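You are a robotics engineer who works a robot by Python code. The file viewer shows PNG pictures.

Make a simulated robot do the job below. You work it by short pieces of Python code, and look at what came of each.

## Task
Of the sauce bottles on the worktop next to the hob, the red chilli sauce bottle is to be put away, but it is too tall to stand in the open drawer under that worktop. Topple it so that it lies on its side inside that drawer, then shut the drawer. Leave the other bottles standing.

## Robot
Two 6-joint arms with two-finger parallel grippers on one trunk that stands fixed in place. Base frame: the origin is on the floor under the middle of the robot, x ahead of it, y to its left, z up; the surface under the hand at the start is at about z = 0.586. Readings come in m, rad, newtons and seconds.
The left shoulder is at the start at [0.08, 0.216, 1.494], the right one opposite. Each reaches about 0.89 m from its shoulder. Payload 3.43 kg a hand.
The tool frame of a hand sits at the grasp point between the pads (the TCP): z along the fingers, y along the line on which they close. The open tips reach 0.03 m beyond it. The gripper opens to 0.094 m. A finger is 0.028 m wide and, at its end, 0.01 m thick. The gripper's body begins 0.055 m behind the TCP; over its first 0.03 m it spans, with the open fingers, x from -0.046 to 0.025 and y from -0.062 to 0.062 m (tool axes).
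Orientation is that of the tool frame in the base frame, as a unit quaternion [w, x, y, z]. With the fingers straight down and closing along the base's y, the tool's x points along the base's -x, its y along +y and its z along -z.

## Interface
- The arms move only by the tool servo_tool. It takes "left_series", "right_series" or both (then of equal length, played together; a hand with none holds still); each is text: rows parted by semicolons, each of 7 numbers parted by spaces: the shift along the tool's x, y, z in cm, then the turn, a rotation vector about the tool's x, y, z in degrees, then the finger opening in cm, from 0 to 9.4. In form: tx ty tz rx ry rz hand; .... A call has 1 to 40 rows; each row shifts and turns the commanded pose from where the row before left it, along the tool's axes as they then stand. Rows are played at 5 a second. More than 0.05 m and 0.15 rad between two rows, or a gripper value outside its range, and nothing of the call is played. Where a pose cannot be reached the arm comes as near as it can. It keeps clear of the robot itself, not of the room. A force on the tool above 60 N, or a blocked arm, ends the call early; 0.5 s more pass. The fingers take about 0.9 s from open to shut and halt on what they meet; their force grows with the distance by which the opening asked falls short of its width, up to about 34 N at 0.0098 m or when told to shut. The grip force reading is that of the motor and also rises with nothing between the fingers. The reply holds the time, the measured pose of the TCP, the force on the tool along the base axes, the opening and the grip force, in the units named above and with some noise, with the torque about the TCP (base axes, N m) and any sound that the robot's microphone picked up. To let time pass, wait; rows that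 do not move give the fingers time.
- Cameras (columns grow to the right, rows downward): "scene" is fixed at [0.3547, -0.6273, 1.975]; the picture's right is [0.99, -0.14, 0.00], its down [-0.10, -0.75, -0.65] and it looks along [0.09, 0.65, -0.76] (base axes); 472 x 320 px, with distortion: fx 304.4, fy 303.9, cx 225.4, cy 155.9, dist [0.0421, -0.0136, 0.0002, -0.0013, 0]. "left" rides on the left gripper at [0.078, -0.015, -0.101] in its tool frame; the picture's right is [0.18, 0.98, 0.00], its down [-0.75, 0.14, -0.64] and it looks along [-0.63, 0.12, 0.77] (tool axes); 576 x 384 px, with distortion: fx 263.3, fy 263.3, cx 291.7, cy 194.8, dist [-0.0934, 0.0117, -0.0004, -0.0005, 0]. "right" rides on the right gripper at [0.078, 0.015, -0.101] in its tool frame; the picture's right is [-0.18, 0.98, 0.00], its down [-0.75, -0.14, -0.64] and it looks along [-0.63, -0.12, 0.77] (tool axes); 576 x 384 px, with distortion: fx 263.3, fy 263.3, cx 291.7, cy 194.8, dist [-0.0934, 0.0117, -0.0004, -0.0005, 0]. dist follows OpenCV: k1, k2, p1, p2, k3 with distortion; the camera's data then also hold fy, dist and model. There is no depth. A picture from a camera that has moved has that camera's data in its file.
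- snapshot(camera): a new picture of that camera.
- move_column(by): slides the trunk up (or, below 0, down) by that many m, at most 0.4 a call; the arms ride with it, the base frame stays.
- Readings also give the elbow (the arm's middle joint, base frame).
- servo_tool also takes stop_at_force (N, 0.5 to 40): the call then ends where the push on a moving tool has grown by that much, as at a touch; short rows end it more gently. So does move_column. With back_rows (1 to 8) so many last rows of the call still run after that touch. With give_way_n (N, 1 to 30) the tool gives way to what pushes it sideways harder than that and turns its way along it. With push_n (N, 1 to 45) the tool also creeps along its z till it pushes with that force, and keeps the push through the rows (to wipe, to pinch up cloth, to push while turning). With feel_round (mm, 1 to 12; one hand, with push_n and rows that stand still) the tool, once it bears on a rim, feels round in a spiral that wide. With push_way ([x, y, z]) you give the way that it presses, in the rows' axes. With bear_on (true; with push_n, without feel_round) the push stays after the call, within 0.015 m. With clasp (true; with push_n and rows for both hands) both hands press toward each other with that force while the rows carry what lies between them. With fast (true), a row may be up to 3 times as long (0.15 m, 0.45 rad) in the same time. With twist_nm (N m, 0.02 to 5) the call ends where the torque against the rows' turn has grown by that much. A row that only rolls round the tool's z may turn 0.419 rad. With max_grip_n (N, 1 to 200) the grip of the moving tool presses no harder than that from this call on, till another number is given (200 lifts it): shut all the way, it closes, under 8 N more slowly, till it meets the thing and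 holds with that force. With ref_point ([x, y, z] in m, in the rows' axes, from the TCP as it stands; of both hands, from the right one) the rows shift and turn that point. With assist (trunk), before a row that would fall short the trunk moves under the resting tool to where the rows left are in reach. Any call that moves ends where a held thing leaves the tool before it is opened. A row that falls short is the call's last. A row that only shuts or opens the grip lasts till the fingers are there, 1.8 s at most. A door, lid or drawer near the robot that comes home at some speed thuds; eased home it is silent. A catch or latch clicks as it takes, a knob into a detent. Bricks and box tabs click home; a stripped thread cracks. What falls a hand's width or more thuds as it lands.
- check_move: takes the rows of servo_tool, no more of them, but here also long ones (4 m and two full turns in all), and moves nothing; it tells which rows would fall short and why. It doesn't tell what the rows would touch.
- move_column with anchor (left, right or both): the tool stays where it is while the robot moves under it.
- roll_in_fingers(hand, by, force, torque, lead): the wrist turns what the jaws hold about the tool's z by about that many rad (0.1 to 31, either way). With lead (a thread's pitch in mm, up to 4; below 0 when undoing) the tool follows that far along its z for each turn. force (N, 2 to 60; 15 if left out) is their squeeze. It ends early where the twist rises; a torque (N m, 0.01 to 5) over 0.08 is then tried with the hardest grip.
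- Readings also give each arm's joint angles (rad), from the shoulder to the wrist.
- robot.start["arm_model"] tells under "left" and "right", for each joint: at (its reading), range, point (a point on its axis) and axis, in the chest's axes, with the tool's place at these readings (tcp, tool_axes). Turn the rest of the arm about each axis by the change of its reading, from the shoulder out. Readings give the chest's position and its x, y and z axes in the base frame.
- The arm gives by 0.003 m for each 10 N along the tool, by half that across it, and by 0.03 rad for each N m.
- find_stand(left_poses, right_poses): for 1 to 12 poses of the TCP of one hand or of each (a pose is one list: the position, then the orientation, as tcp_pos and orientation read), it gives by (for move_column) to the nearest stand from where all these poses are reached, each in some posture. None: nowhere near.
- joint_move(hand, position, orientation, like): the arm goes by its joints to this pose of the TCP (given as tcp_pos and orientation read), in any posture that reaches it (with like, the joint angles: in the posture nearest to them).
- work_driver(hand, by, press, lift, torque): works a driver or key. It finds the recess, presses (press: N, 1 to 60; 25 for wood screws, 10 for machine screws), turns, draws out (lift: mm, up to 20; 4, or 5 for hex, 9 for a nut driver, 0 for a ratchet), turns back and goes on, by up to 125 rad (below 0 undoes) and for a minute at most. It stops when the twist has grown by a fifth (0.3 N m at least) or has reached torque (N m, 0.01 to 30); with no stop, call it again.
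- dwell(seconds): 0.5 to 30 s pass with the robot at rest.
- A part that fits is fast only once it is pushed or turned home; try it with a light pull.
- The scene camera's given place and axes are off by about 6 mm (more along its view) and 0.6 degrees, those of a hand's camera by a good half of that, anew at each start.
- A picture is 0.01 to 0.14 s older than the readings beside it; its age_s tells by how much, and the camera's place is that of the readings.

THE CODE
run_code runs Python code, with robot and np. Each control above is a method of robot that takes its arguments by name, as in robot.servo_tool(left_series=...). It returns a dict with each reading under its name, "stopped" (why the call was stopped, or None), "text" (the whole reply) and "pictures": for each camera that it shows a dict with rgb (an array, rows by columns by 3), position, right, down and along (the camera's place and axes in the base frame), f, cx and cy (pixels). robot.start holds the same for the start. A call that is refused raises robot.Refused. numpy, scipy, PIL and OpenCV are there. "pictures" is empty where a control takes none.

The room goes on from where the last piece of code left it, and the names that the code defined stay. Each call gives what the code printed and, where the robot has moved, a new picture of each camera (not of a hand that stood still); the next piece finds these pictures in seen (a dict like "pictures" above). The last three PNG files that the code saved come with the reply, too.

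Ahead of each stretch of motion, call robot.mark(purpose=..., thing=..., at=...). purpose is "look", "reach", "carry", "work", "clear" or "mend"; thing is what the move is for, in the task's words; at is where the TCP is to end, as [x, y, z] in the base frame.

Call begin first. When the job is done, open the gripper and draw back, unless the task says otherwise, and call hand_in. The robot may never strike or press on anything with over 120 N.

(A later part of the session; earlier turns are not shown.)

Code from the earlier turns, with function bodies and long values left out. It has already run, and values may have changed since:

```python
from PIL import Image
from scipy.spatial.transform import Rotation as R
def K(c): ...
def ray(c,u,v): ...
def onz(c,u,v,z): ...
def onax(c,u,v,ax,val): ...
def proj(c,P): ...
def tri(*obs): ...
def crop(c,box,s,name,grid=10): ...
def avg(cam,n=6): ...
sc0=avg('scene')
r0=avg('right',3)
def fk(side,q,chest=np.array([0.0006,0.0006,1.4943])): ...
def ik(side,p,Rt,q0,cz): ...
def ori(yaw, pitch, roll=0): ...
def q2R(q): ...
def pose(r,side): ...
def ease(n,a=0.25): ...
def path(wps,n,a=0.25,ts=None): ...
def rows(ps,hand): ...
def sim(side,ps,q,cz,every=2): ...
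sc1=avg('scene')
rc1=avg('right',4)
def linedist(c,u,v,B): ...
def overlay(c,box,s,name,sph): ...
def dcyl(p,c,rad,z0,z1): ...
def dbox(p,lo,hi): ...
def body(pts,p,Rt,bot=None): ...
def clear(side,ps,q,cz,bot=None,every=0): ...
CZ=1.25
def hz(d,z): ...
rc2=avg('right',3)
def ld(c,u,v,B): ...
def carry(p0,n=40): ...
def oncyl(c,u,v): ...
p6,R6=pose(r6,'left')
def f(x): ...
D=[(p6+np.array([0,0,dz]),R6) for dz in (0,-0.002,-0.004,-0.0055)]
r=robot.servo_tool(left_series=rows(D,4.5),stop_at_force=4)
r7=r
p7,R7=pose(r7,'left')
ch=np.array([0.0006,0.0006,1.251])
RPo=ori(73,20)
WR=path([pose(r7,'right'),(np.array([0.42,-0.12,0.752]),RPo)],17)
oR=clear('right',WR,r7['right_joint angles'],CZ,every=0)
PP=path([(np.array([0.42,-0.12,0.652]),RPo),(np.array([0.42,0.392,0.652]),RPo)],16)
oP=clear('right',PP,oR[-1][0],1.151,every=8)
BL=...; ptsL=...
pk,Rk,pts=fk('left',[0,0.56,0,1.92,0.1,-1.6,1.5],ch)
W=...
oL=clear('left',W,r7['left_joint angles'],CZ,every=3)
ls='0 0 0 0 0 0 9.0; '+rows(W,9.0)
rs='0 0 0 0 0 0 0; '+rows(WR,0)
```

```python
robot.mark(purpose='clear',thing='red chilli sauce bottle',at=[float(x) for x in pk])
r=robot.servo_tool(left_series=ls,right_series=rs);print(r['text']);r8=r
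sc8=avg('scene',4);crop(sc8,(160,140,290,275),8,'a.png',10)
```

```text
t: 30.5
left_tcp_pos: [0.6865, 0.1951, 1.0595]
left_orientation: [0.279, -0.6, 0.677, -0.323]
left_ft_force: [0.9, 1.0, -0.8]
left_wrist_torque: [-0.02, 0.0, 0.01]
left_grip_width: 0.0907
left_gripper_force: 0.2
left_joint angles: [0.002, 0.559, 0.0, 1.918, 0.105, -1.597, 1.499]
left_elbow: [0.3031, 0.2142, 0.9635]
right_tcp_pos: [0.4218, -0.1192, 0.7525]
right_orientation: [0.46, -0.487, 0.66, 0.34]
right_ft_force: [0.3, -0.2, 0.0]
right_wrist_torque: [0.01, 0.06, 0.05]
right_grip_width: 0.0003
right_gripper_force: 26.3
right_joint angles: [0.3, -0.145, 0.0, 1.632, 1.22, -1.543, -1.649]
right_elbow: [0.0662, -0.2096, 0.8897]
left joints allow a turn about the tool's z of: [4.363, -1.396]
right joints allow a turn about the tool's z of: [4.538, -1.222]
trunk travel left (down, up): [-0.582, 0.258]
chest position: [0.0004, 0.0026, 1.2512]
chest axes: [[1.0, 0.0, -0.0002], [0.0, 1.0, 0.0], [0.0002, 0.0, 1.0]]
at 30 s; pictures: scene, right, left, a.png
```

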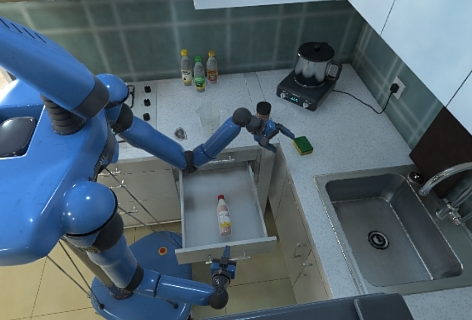

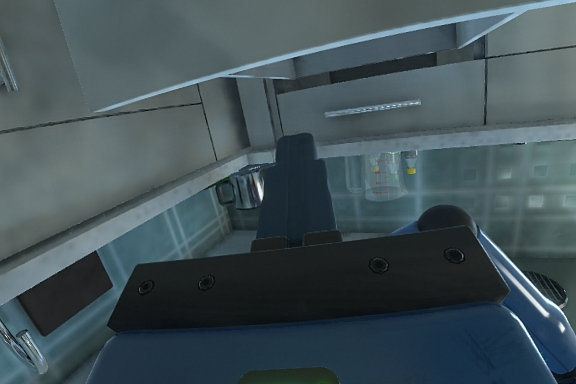

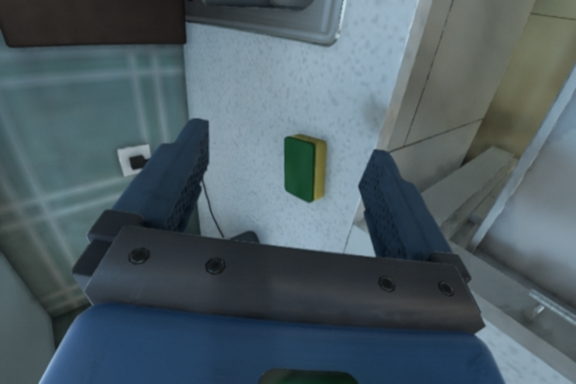

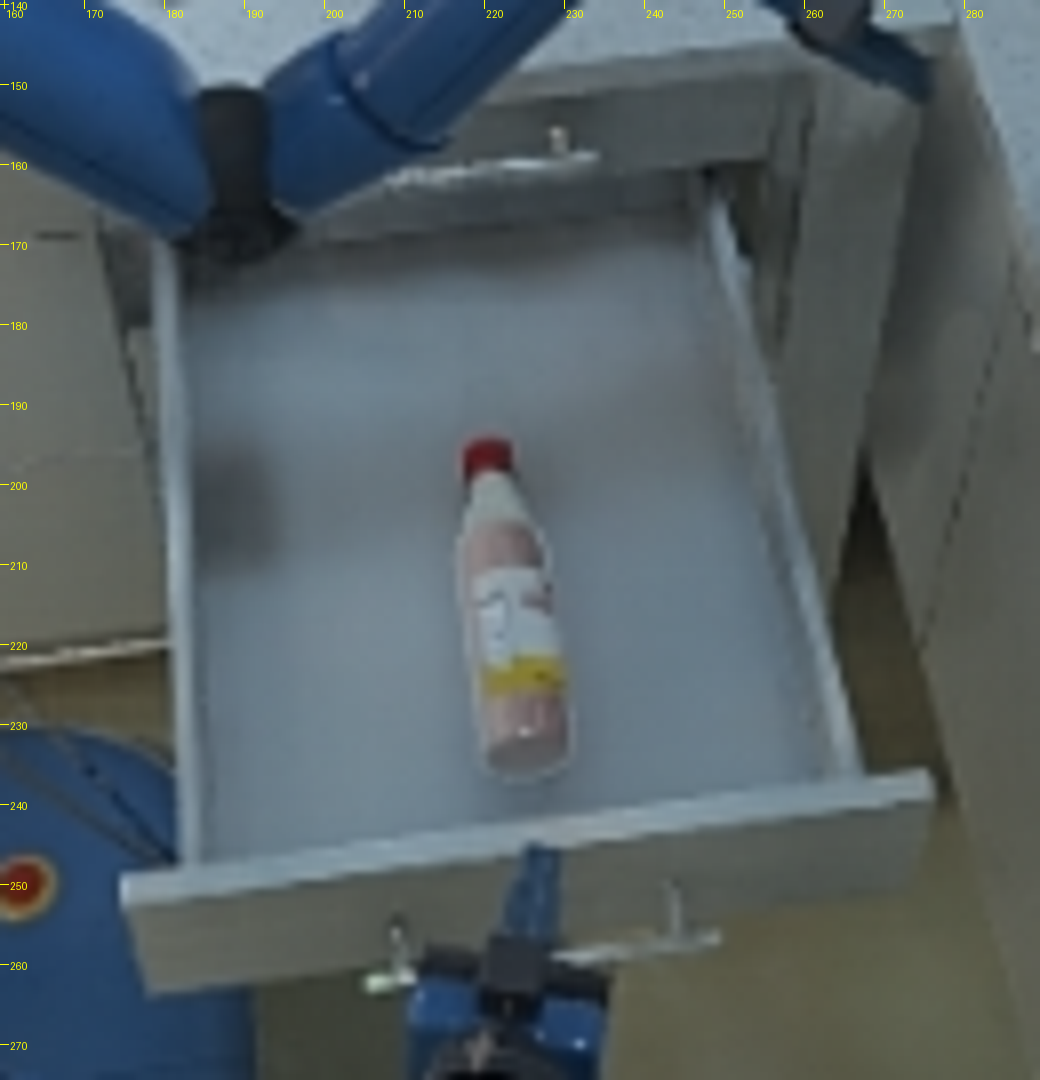

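```python
robot.mark(purpose='reach',thing='drawer',at=[0.42,-0.12,0.664])
r=robot.move_column(by=-0.088);print(r['text']);r9=r
p9,R9=pose(r9,'right')
# slow first touch, steady middle, eased toward the end
dy=np.r_[0.008,0.012,0.010,0.008,0.008,0.011,0.016,0.021,[0.026]*12,0.022,0.018,0.014,0.011,0.008,0.006]
ys=p9[1]+np.r_[0,np.cumsum(dy)];print(ys[-1])
PP=[(np.array([p9[0],y,np.interp(y,[p9[1],-0.08],[p9[2],0.655])]),R9) for y in ys]
oP=clear('right',PP,r9['right_joint angles'],r9['chest position'][2],every=0)
ps=rows(PP,0)
print(robot.check_move(right_series=rows(PP+[(PP[-1][0]+[0,0.03,0],R9)],0))['text'])
```

```text
t: 32.1
left_tcp_pos: [0.6858, 0.1952, 0.9725]
left_orientation: [0.279, -0.6, 0.676, -0.325]
left_ft_force: [-0.1, 0.3, -0.4]
left_wrist_torque: [-0.01, -0.01, -0.04]
left_grip_width: 0.0907
left_gripper_force: 0.0
left_joint angles: [0.002, 0.559, 0.0, 1.918, 0.105, -1.597, 1.499]
left_elbow: [0.3051, 0.2173, 0.8746]
right_tcp_pos: [0.4205, -0.1202, 0.6641]
right_orientation: [0.46, -0.487, 0.66, 0.34]
right_ft_force: [0.0, -0.4, 0.6]
right_wrist_torque: [0.0, -0.01, -0.02]
right_grip_width: 0.0003
right_gripper_force: 26.4
right_joint angles: [0.3, -0.147, 0.0, 1.634, 1.22, -1.543, -1.651]
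right_elbow: [0.0651, -0.2117, 0.7973]
trunk travel left (down, up): [-0.494, 0.346]
chest position: [-0.0002, 0.0005, 1.1627]
chest axes: [[1.0, 0.0, 0.0001], [0.0, 1.0, 0.0], [-0.0001, 0.0, 1.0]]
0.3648000000000001
maxerr 0.0 minq3 0.81 maxdq [0.09 0.06 0.   0.08 0.05 0.09 0.04] {'cab': (0.055, 'hand', 26), 'uph': (0.036, 'hand', 26), 'dfront': (-0.048, 'cam', 12), 'dl': (0.045, 'fore', 17)}
rows 26 max step 0.026 0
rows 27 max step 0.03 0
every row is in reach
at 32 s; pictures: scene, right, left
```

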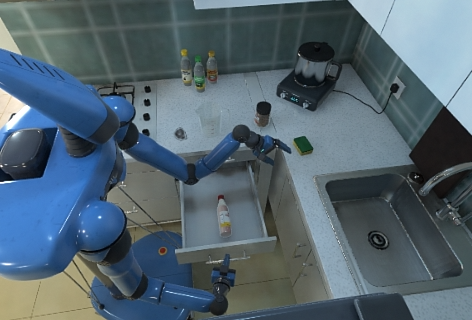

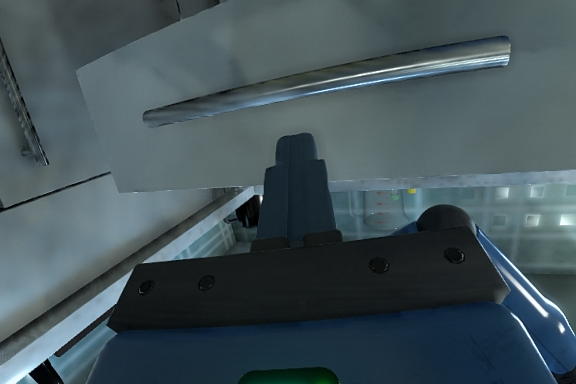

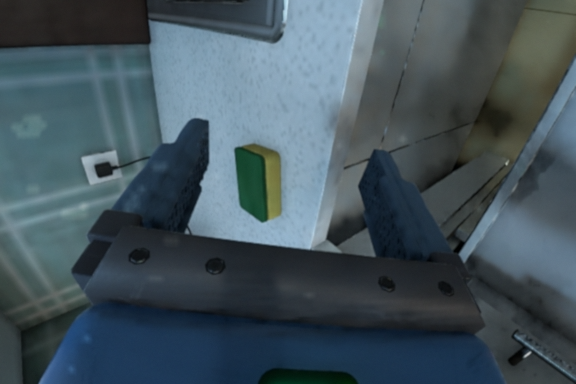

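```python
robot.mark(purpose='work',thing='drawer',at=[0.42,0.385,0.655])
r=robot.servo_tool(right_series=ps);print(r['text']);r10=r
sc10=avg('scene',4);crop(sc10,(150,130,290,230),8,'a.png',10)
```

```text
t: 37.9
left_tcp_pos: [0.6859, 0.1955, 0.9721]
left_orientation: [0.279, -0.6, 0.676, -0.325]
left_ft_force: [-0.7, -0.3, -0.1]
left_wrist_torque: [-0.01, 0.03, 0.02]
left_grip_width: 0.0907
left_gripper_force: 0.1
left_joint angles: [0.002, 0.559, 0.0, 1.918, 0.105, -1.597, 1.499]
left_elbow: [0.3007, 0.2164, 0.8739]
right_tcp_pos: [0.4201, 0.3653, 0.6563]
right_orientation: [0.462, -0.487, 0.659, 0.34]
right_ft_force: [0.0, 0.0, -0.4]
right_wrist_torque: [0.01, 0.0, 0.02]
right_grip_width: 0.0003
right_gripper_force: 26.3
right_joint angles: [-0.951, 0.461, 0.0, 0.817, 1.34, -0.307, -1.442]
right_elbow: [0.1956, -0.0555, 0.8549]
right joints allow a turn about the tool's z of: [4.363, -1.571]
trunk travel left (down, up): [-0.494, 0.346]
chest position: [0.0001, 0.0007, 1.1626]
chest axes: [[1.0, 0.0002, -0.0002], [-0.0002, 1.0, 0.0], [0.0002, 0.0, 1.0]]
heard: click
at 38 s; pictures: scene, right, a.png
```

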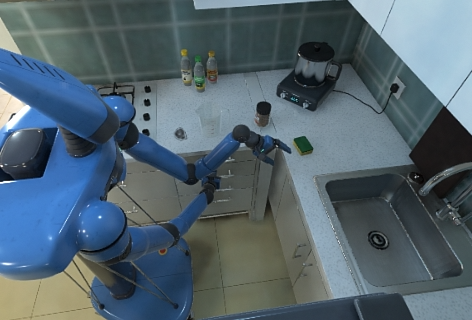

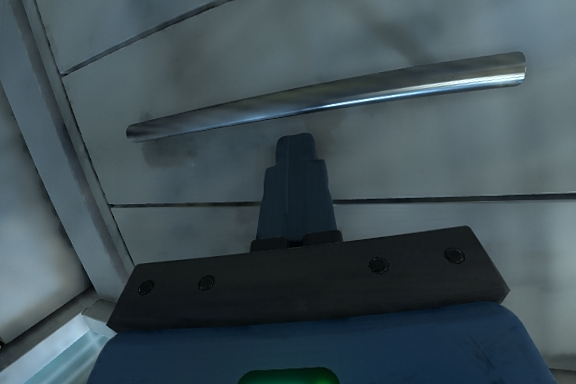

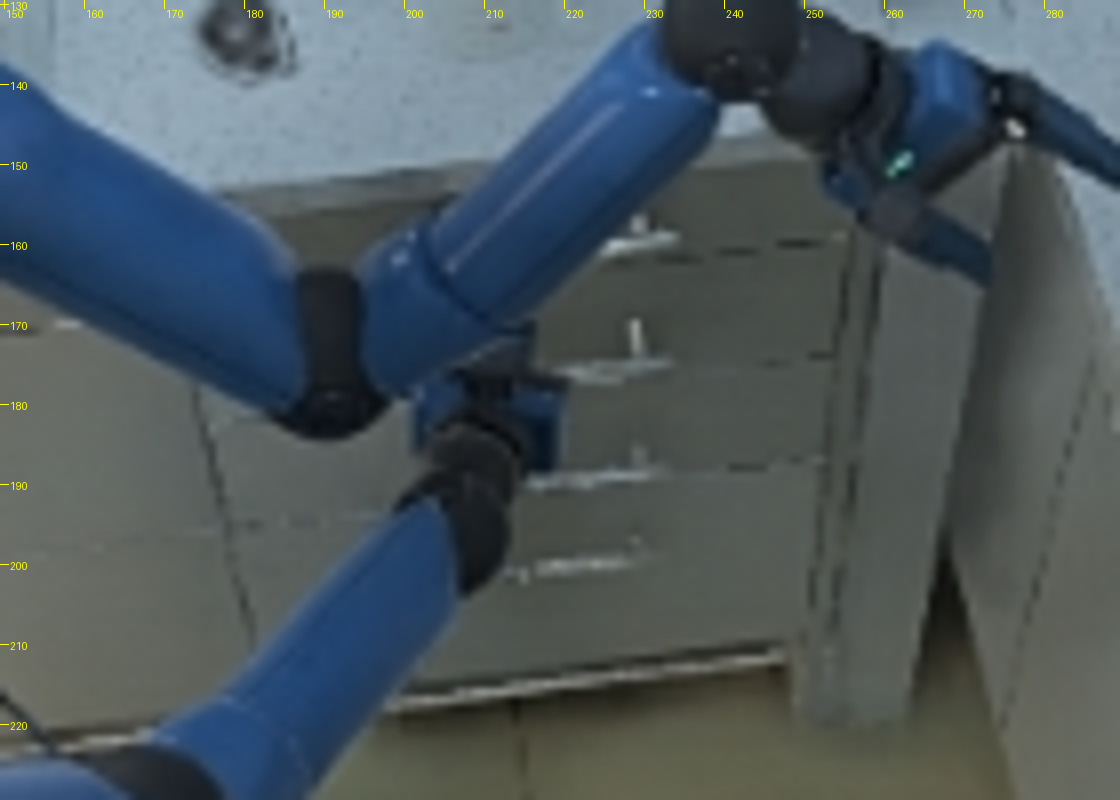

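```python
rc10=avg('right',3);crop(rc10,(20,0,220,280),4,'a.png',10)
print('top corner',onax(rc10,110,205,0,0.657),'bottom corner',onax(rc10,62,77,0,0.657))
print('handle ends',onz(rc10,130,133,0.617),onz(rc10,524,68,0.617))
```

```text
top corner [0.657      0.41515245 0.68552771] bottom corner [0.657      0.41553696 0.5530683 ]
handle ends [0.74656031 0.536116   0.617     ] [ 0.65452673 -0.49440513  0.617     ]
at 38 s; pictures: a.png
```

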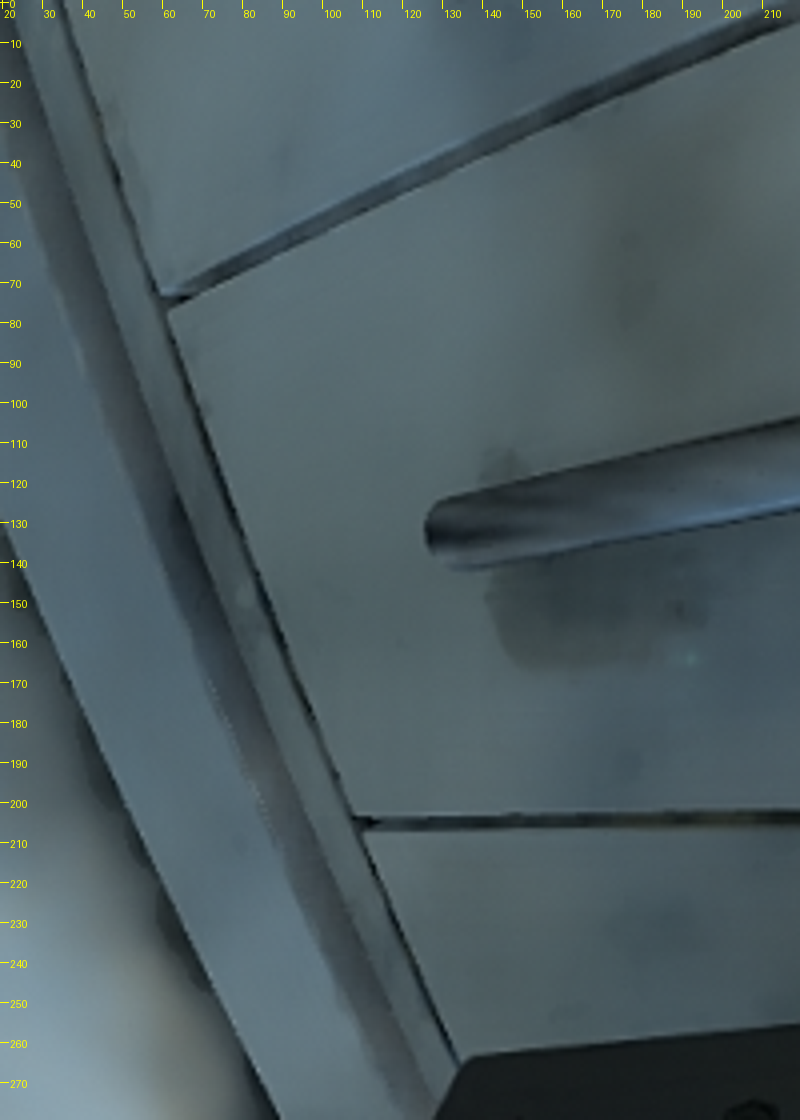

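```python
p10,R10=pose(r10,'right');pe=p10+[0,-0.22,0.04]
robot.mark(purpose='clear',thing='drawer',at=[float(x) for x in pe])
E=path([(p10,R10),(pe,R10)],9)
r=robot.servo_tool(right_series=rows(E,[0,0,1.5,3.5,5.5,7.5,9.4,9.4,9.4]));print(r['text'])
scE=avg('scene',5)
a=Image.fromarray(np.hstack([sc0['rgb'][30:230,150:350],scE['rgb'][30:230,150:350]])).resize((1600,800),Image.BICUBIC);a.save('a.png')
a=Image.fromarray(np.hstack([sc1['rgb'][90:160,170:280],scE['rgb'][90:160,170:280]])).resize((1540,490),Image.BICUBIC);a.save('b.png')
```

```text
rows 9 max step 0.0304 0
t: 40.1
left_tcp_pos: [0.6859, 0.1952, 0.9721]
left_orientation: [0.279, -0.6, 0.676, -0.325]
left_ft_force: [0.0, 0.3, 0.7]
left_wrist_torque: [0.02, -0.02, -0.03]
left_grip_width: 0.0907
left_gripper_force: 0.0
left_joint angles: [0.002, 0.559, 0.0, 1.918, 0.105, -1.597, 1.499]
left_elbow: [0.3007, 0.2164, 0.8739]
right_tcp_pos: [0.4191, 0.1438, 0.696]
right_orientation: [0.461, -0.487, 0.66, 0.339]
right_ft_force: [-0.7, -0.1, 0.6]
right_wrist_torque: [0.0, -0.04, -0.01]
right_grip_width: 0.094
right_gripper_force: 0.1
right_joint angles: [-0.559, -0.059, 0.0, 1.648, 1.042, -0.787, -1.169]
right_elbow: [0.0909, -0.2039, 0.7979]
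right joints allow a turn about the tool's z of: [4.189, -1.745]
trunk travel left (down, up): [-0.494, 0.346]
chest position: [0.0001, 0.0005, 1.1626]
chest axes: [[1.0, 0.0, -0.0002], [0.0, 1.0, 0.0], [0.0002, 0.0, 1.0]]
at 40 s; pictures: scene, right, a.png, b.png
```

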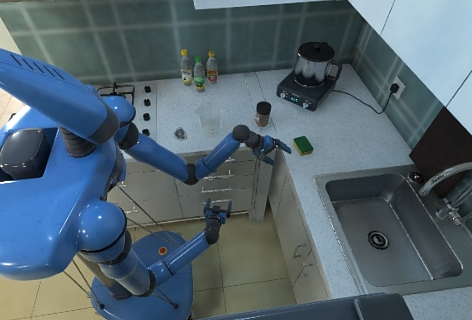

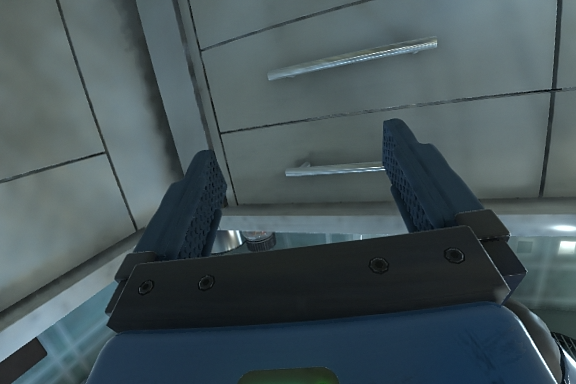

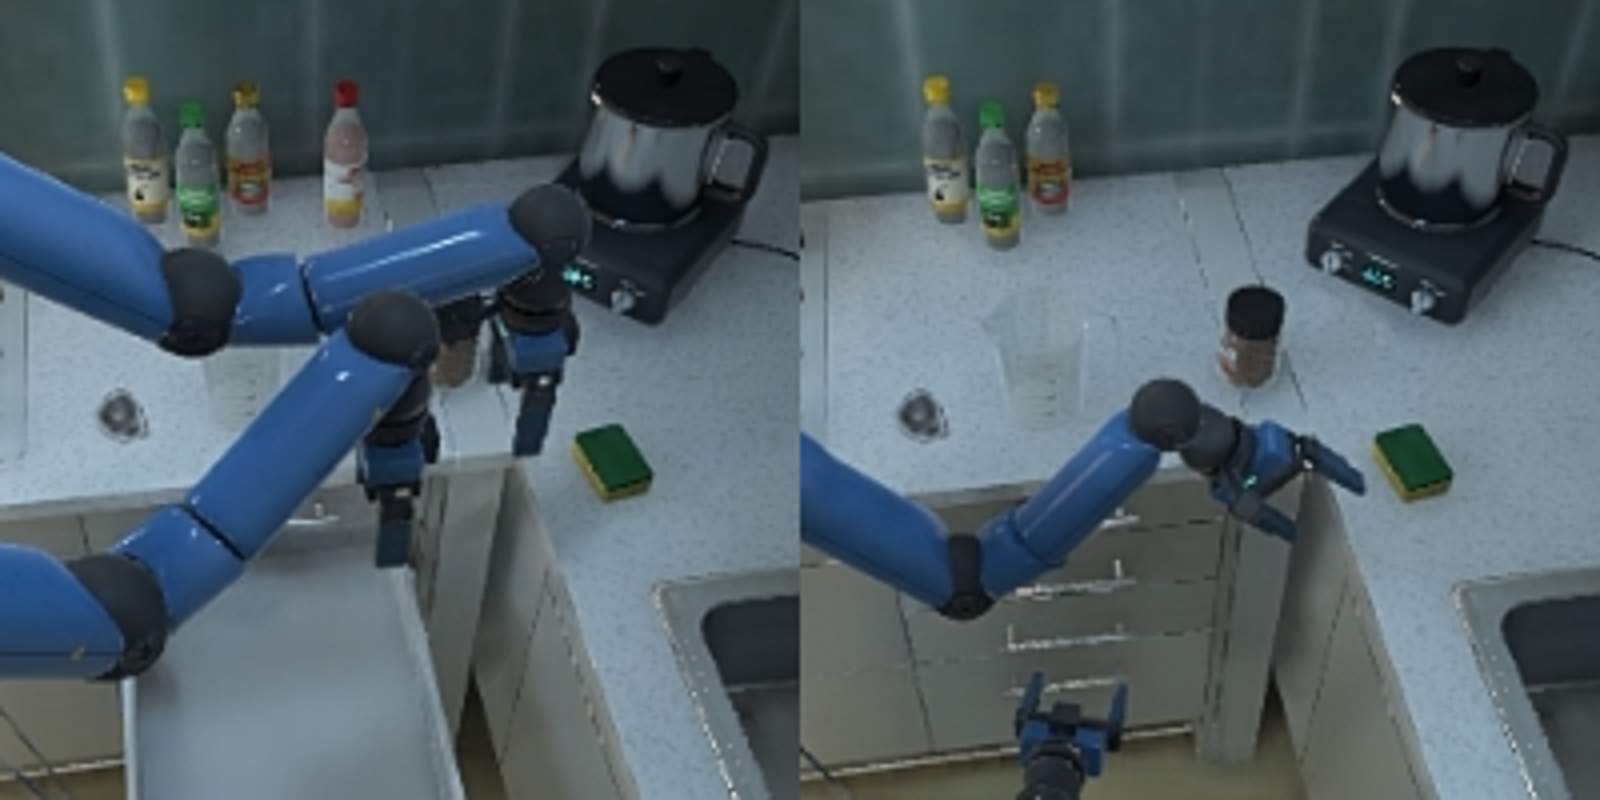

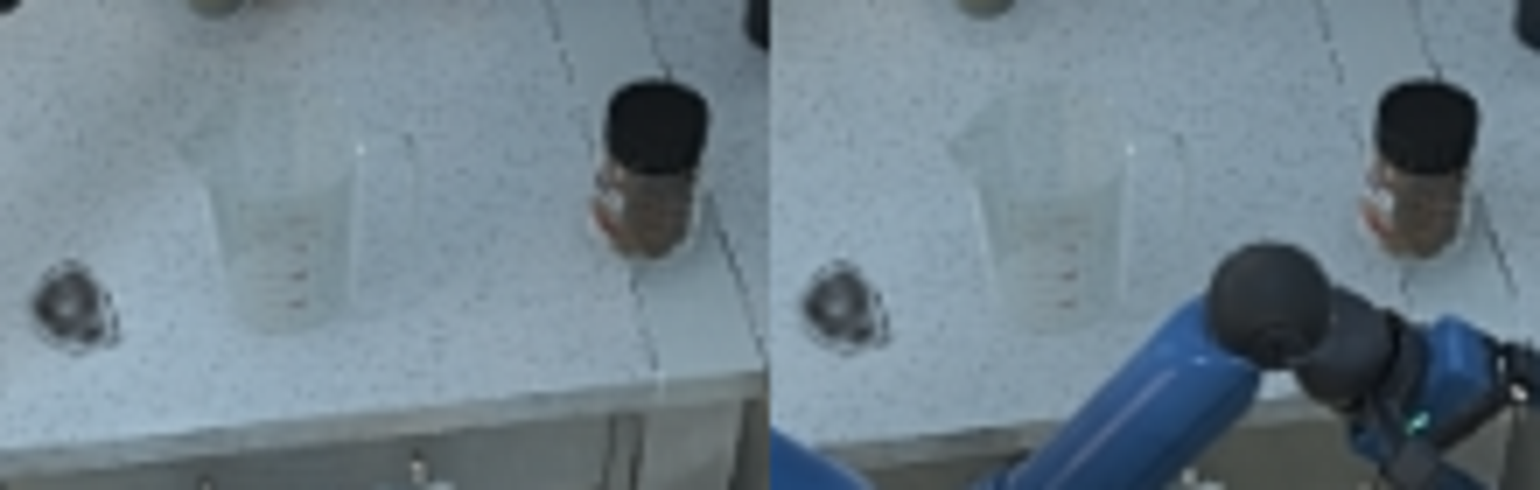

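Request:
hand_in()

```text
Handed in.
```

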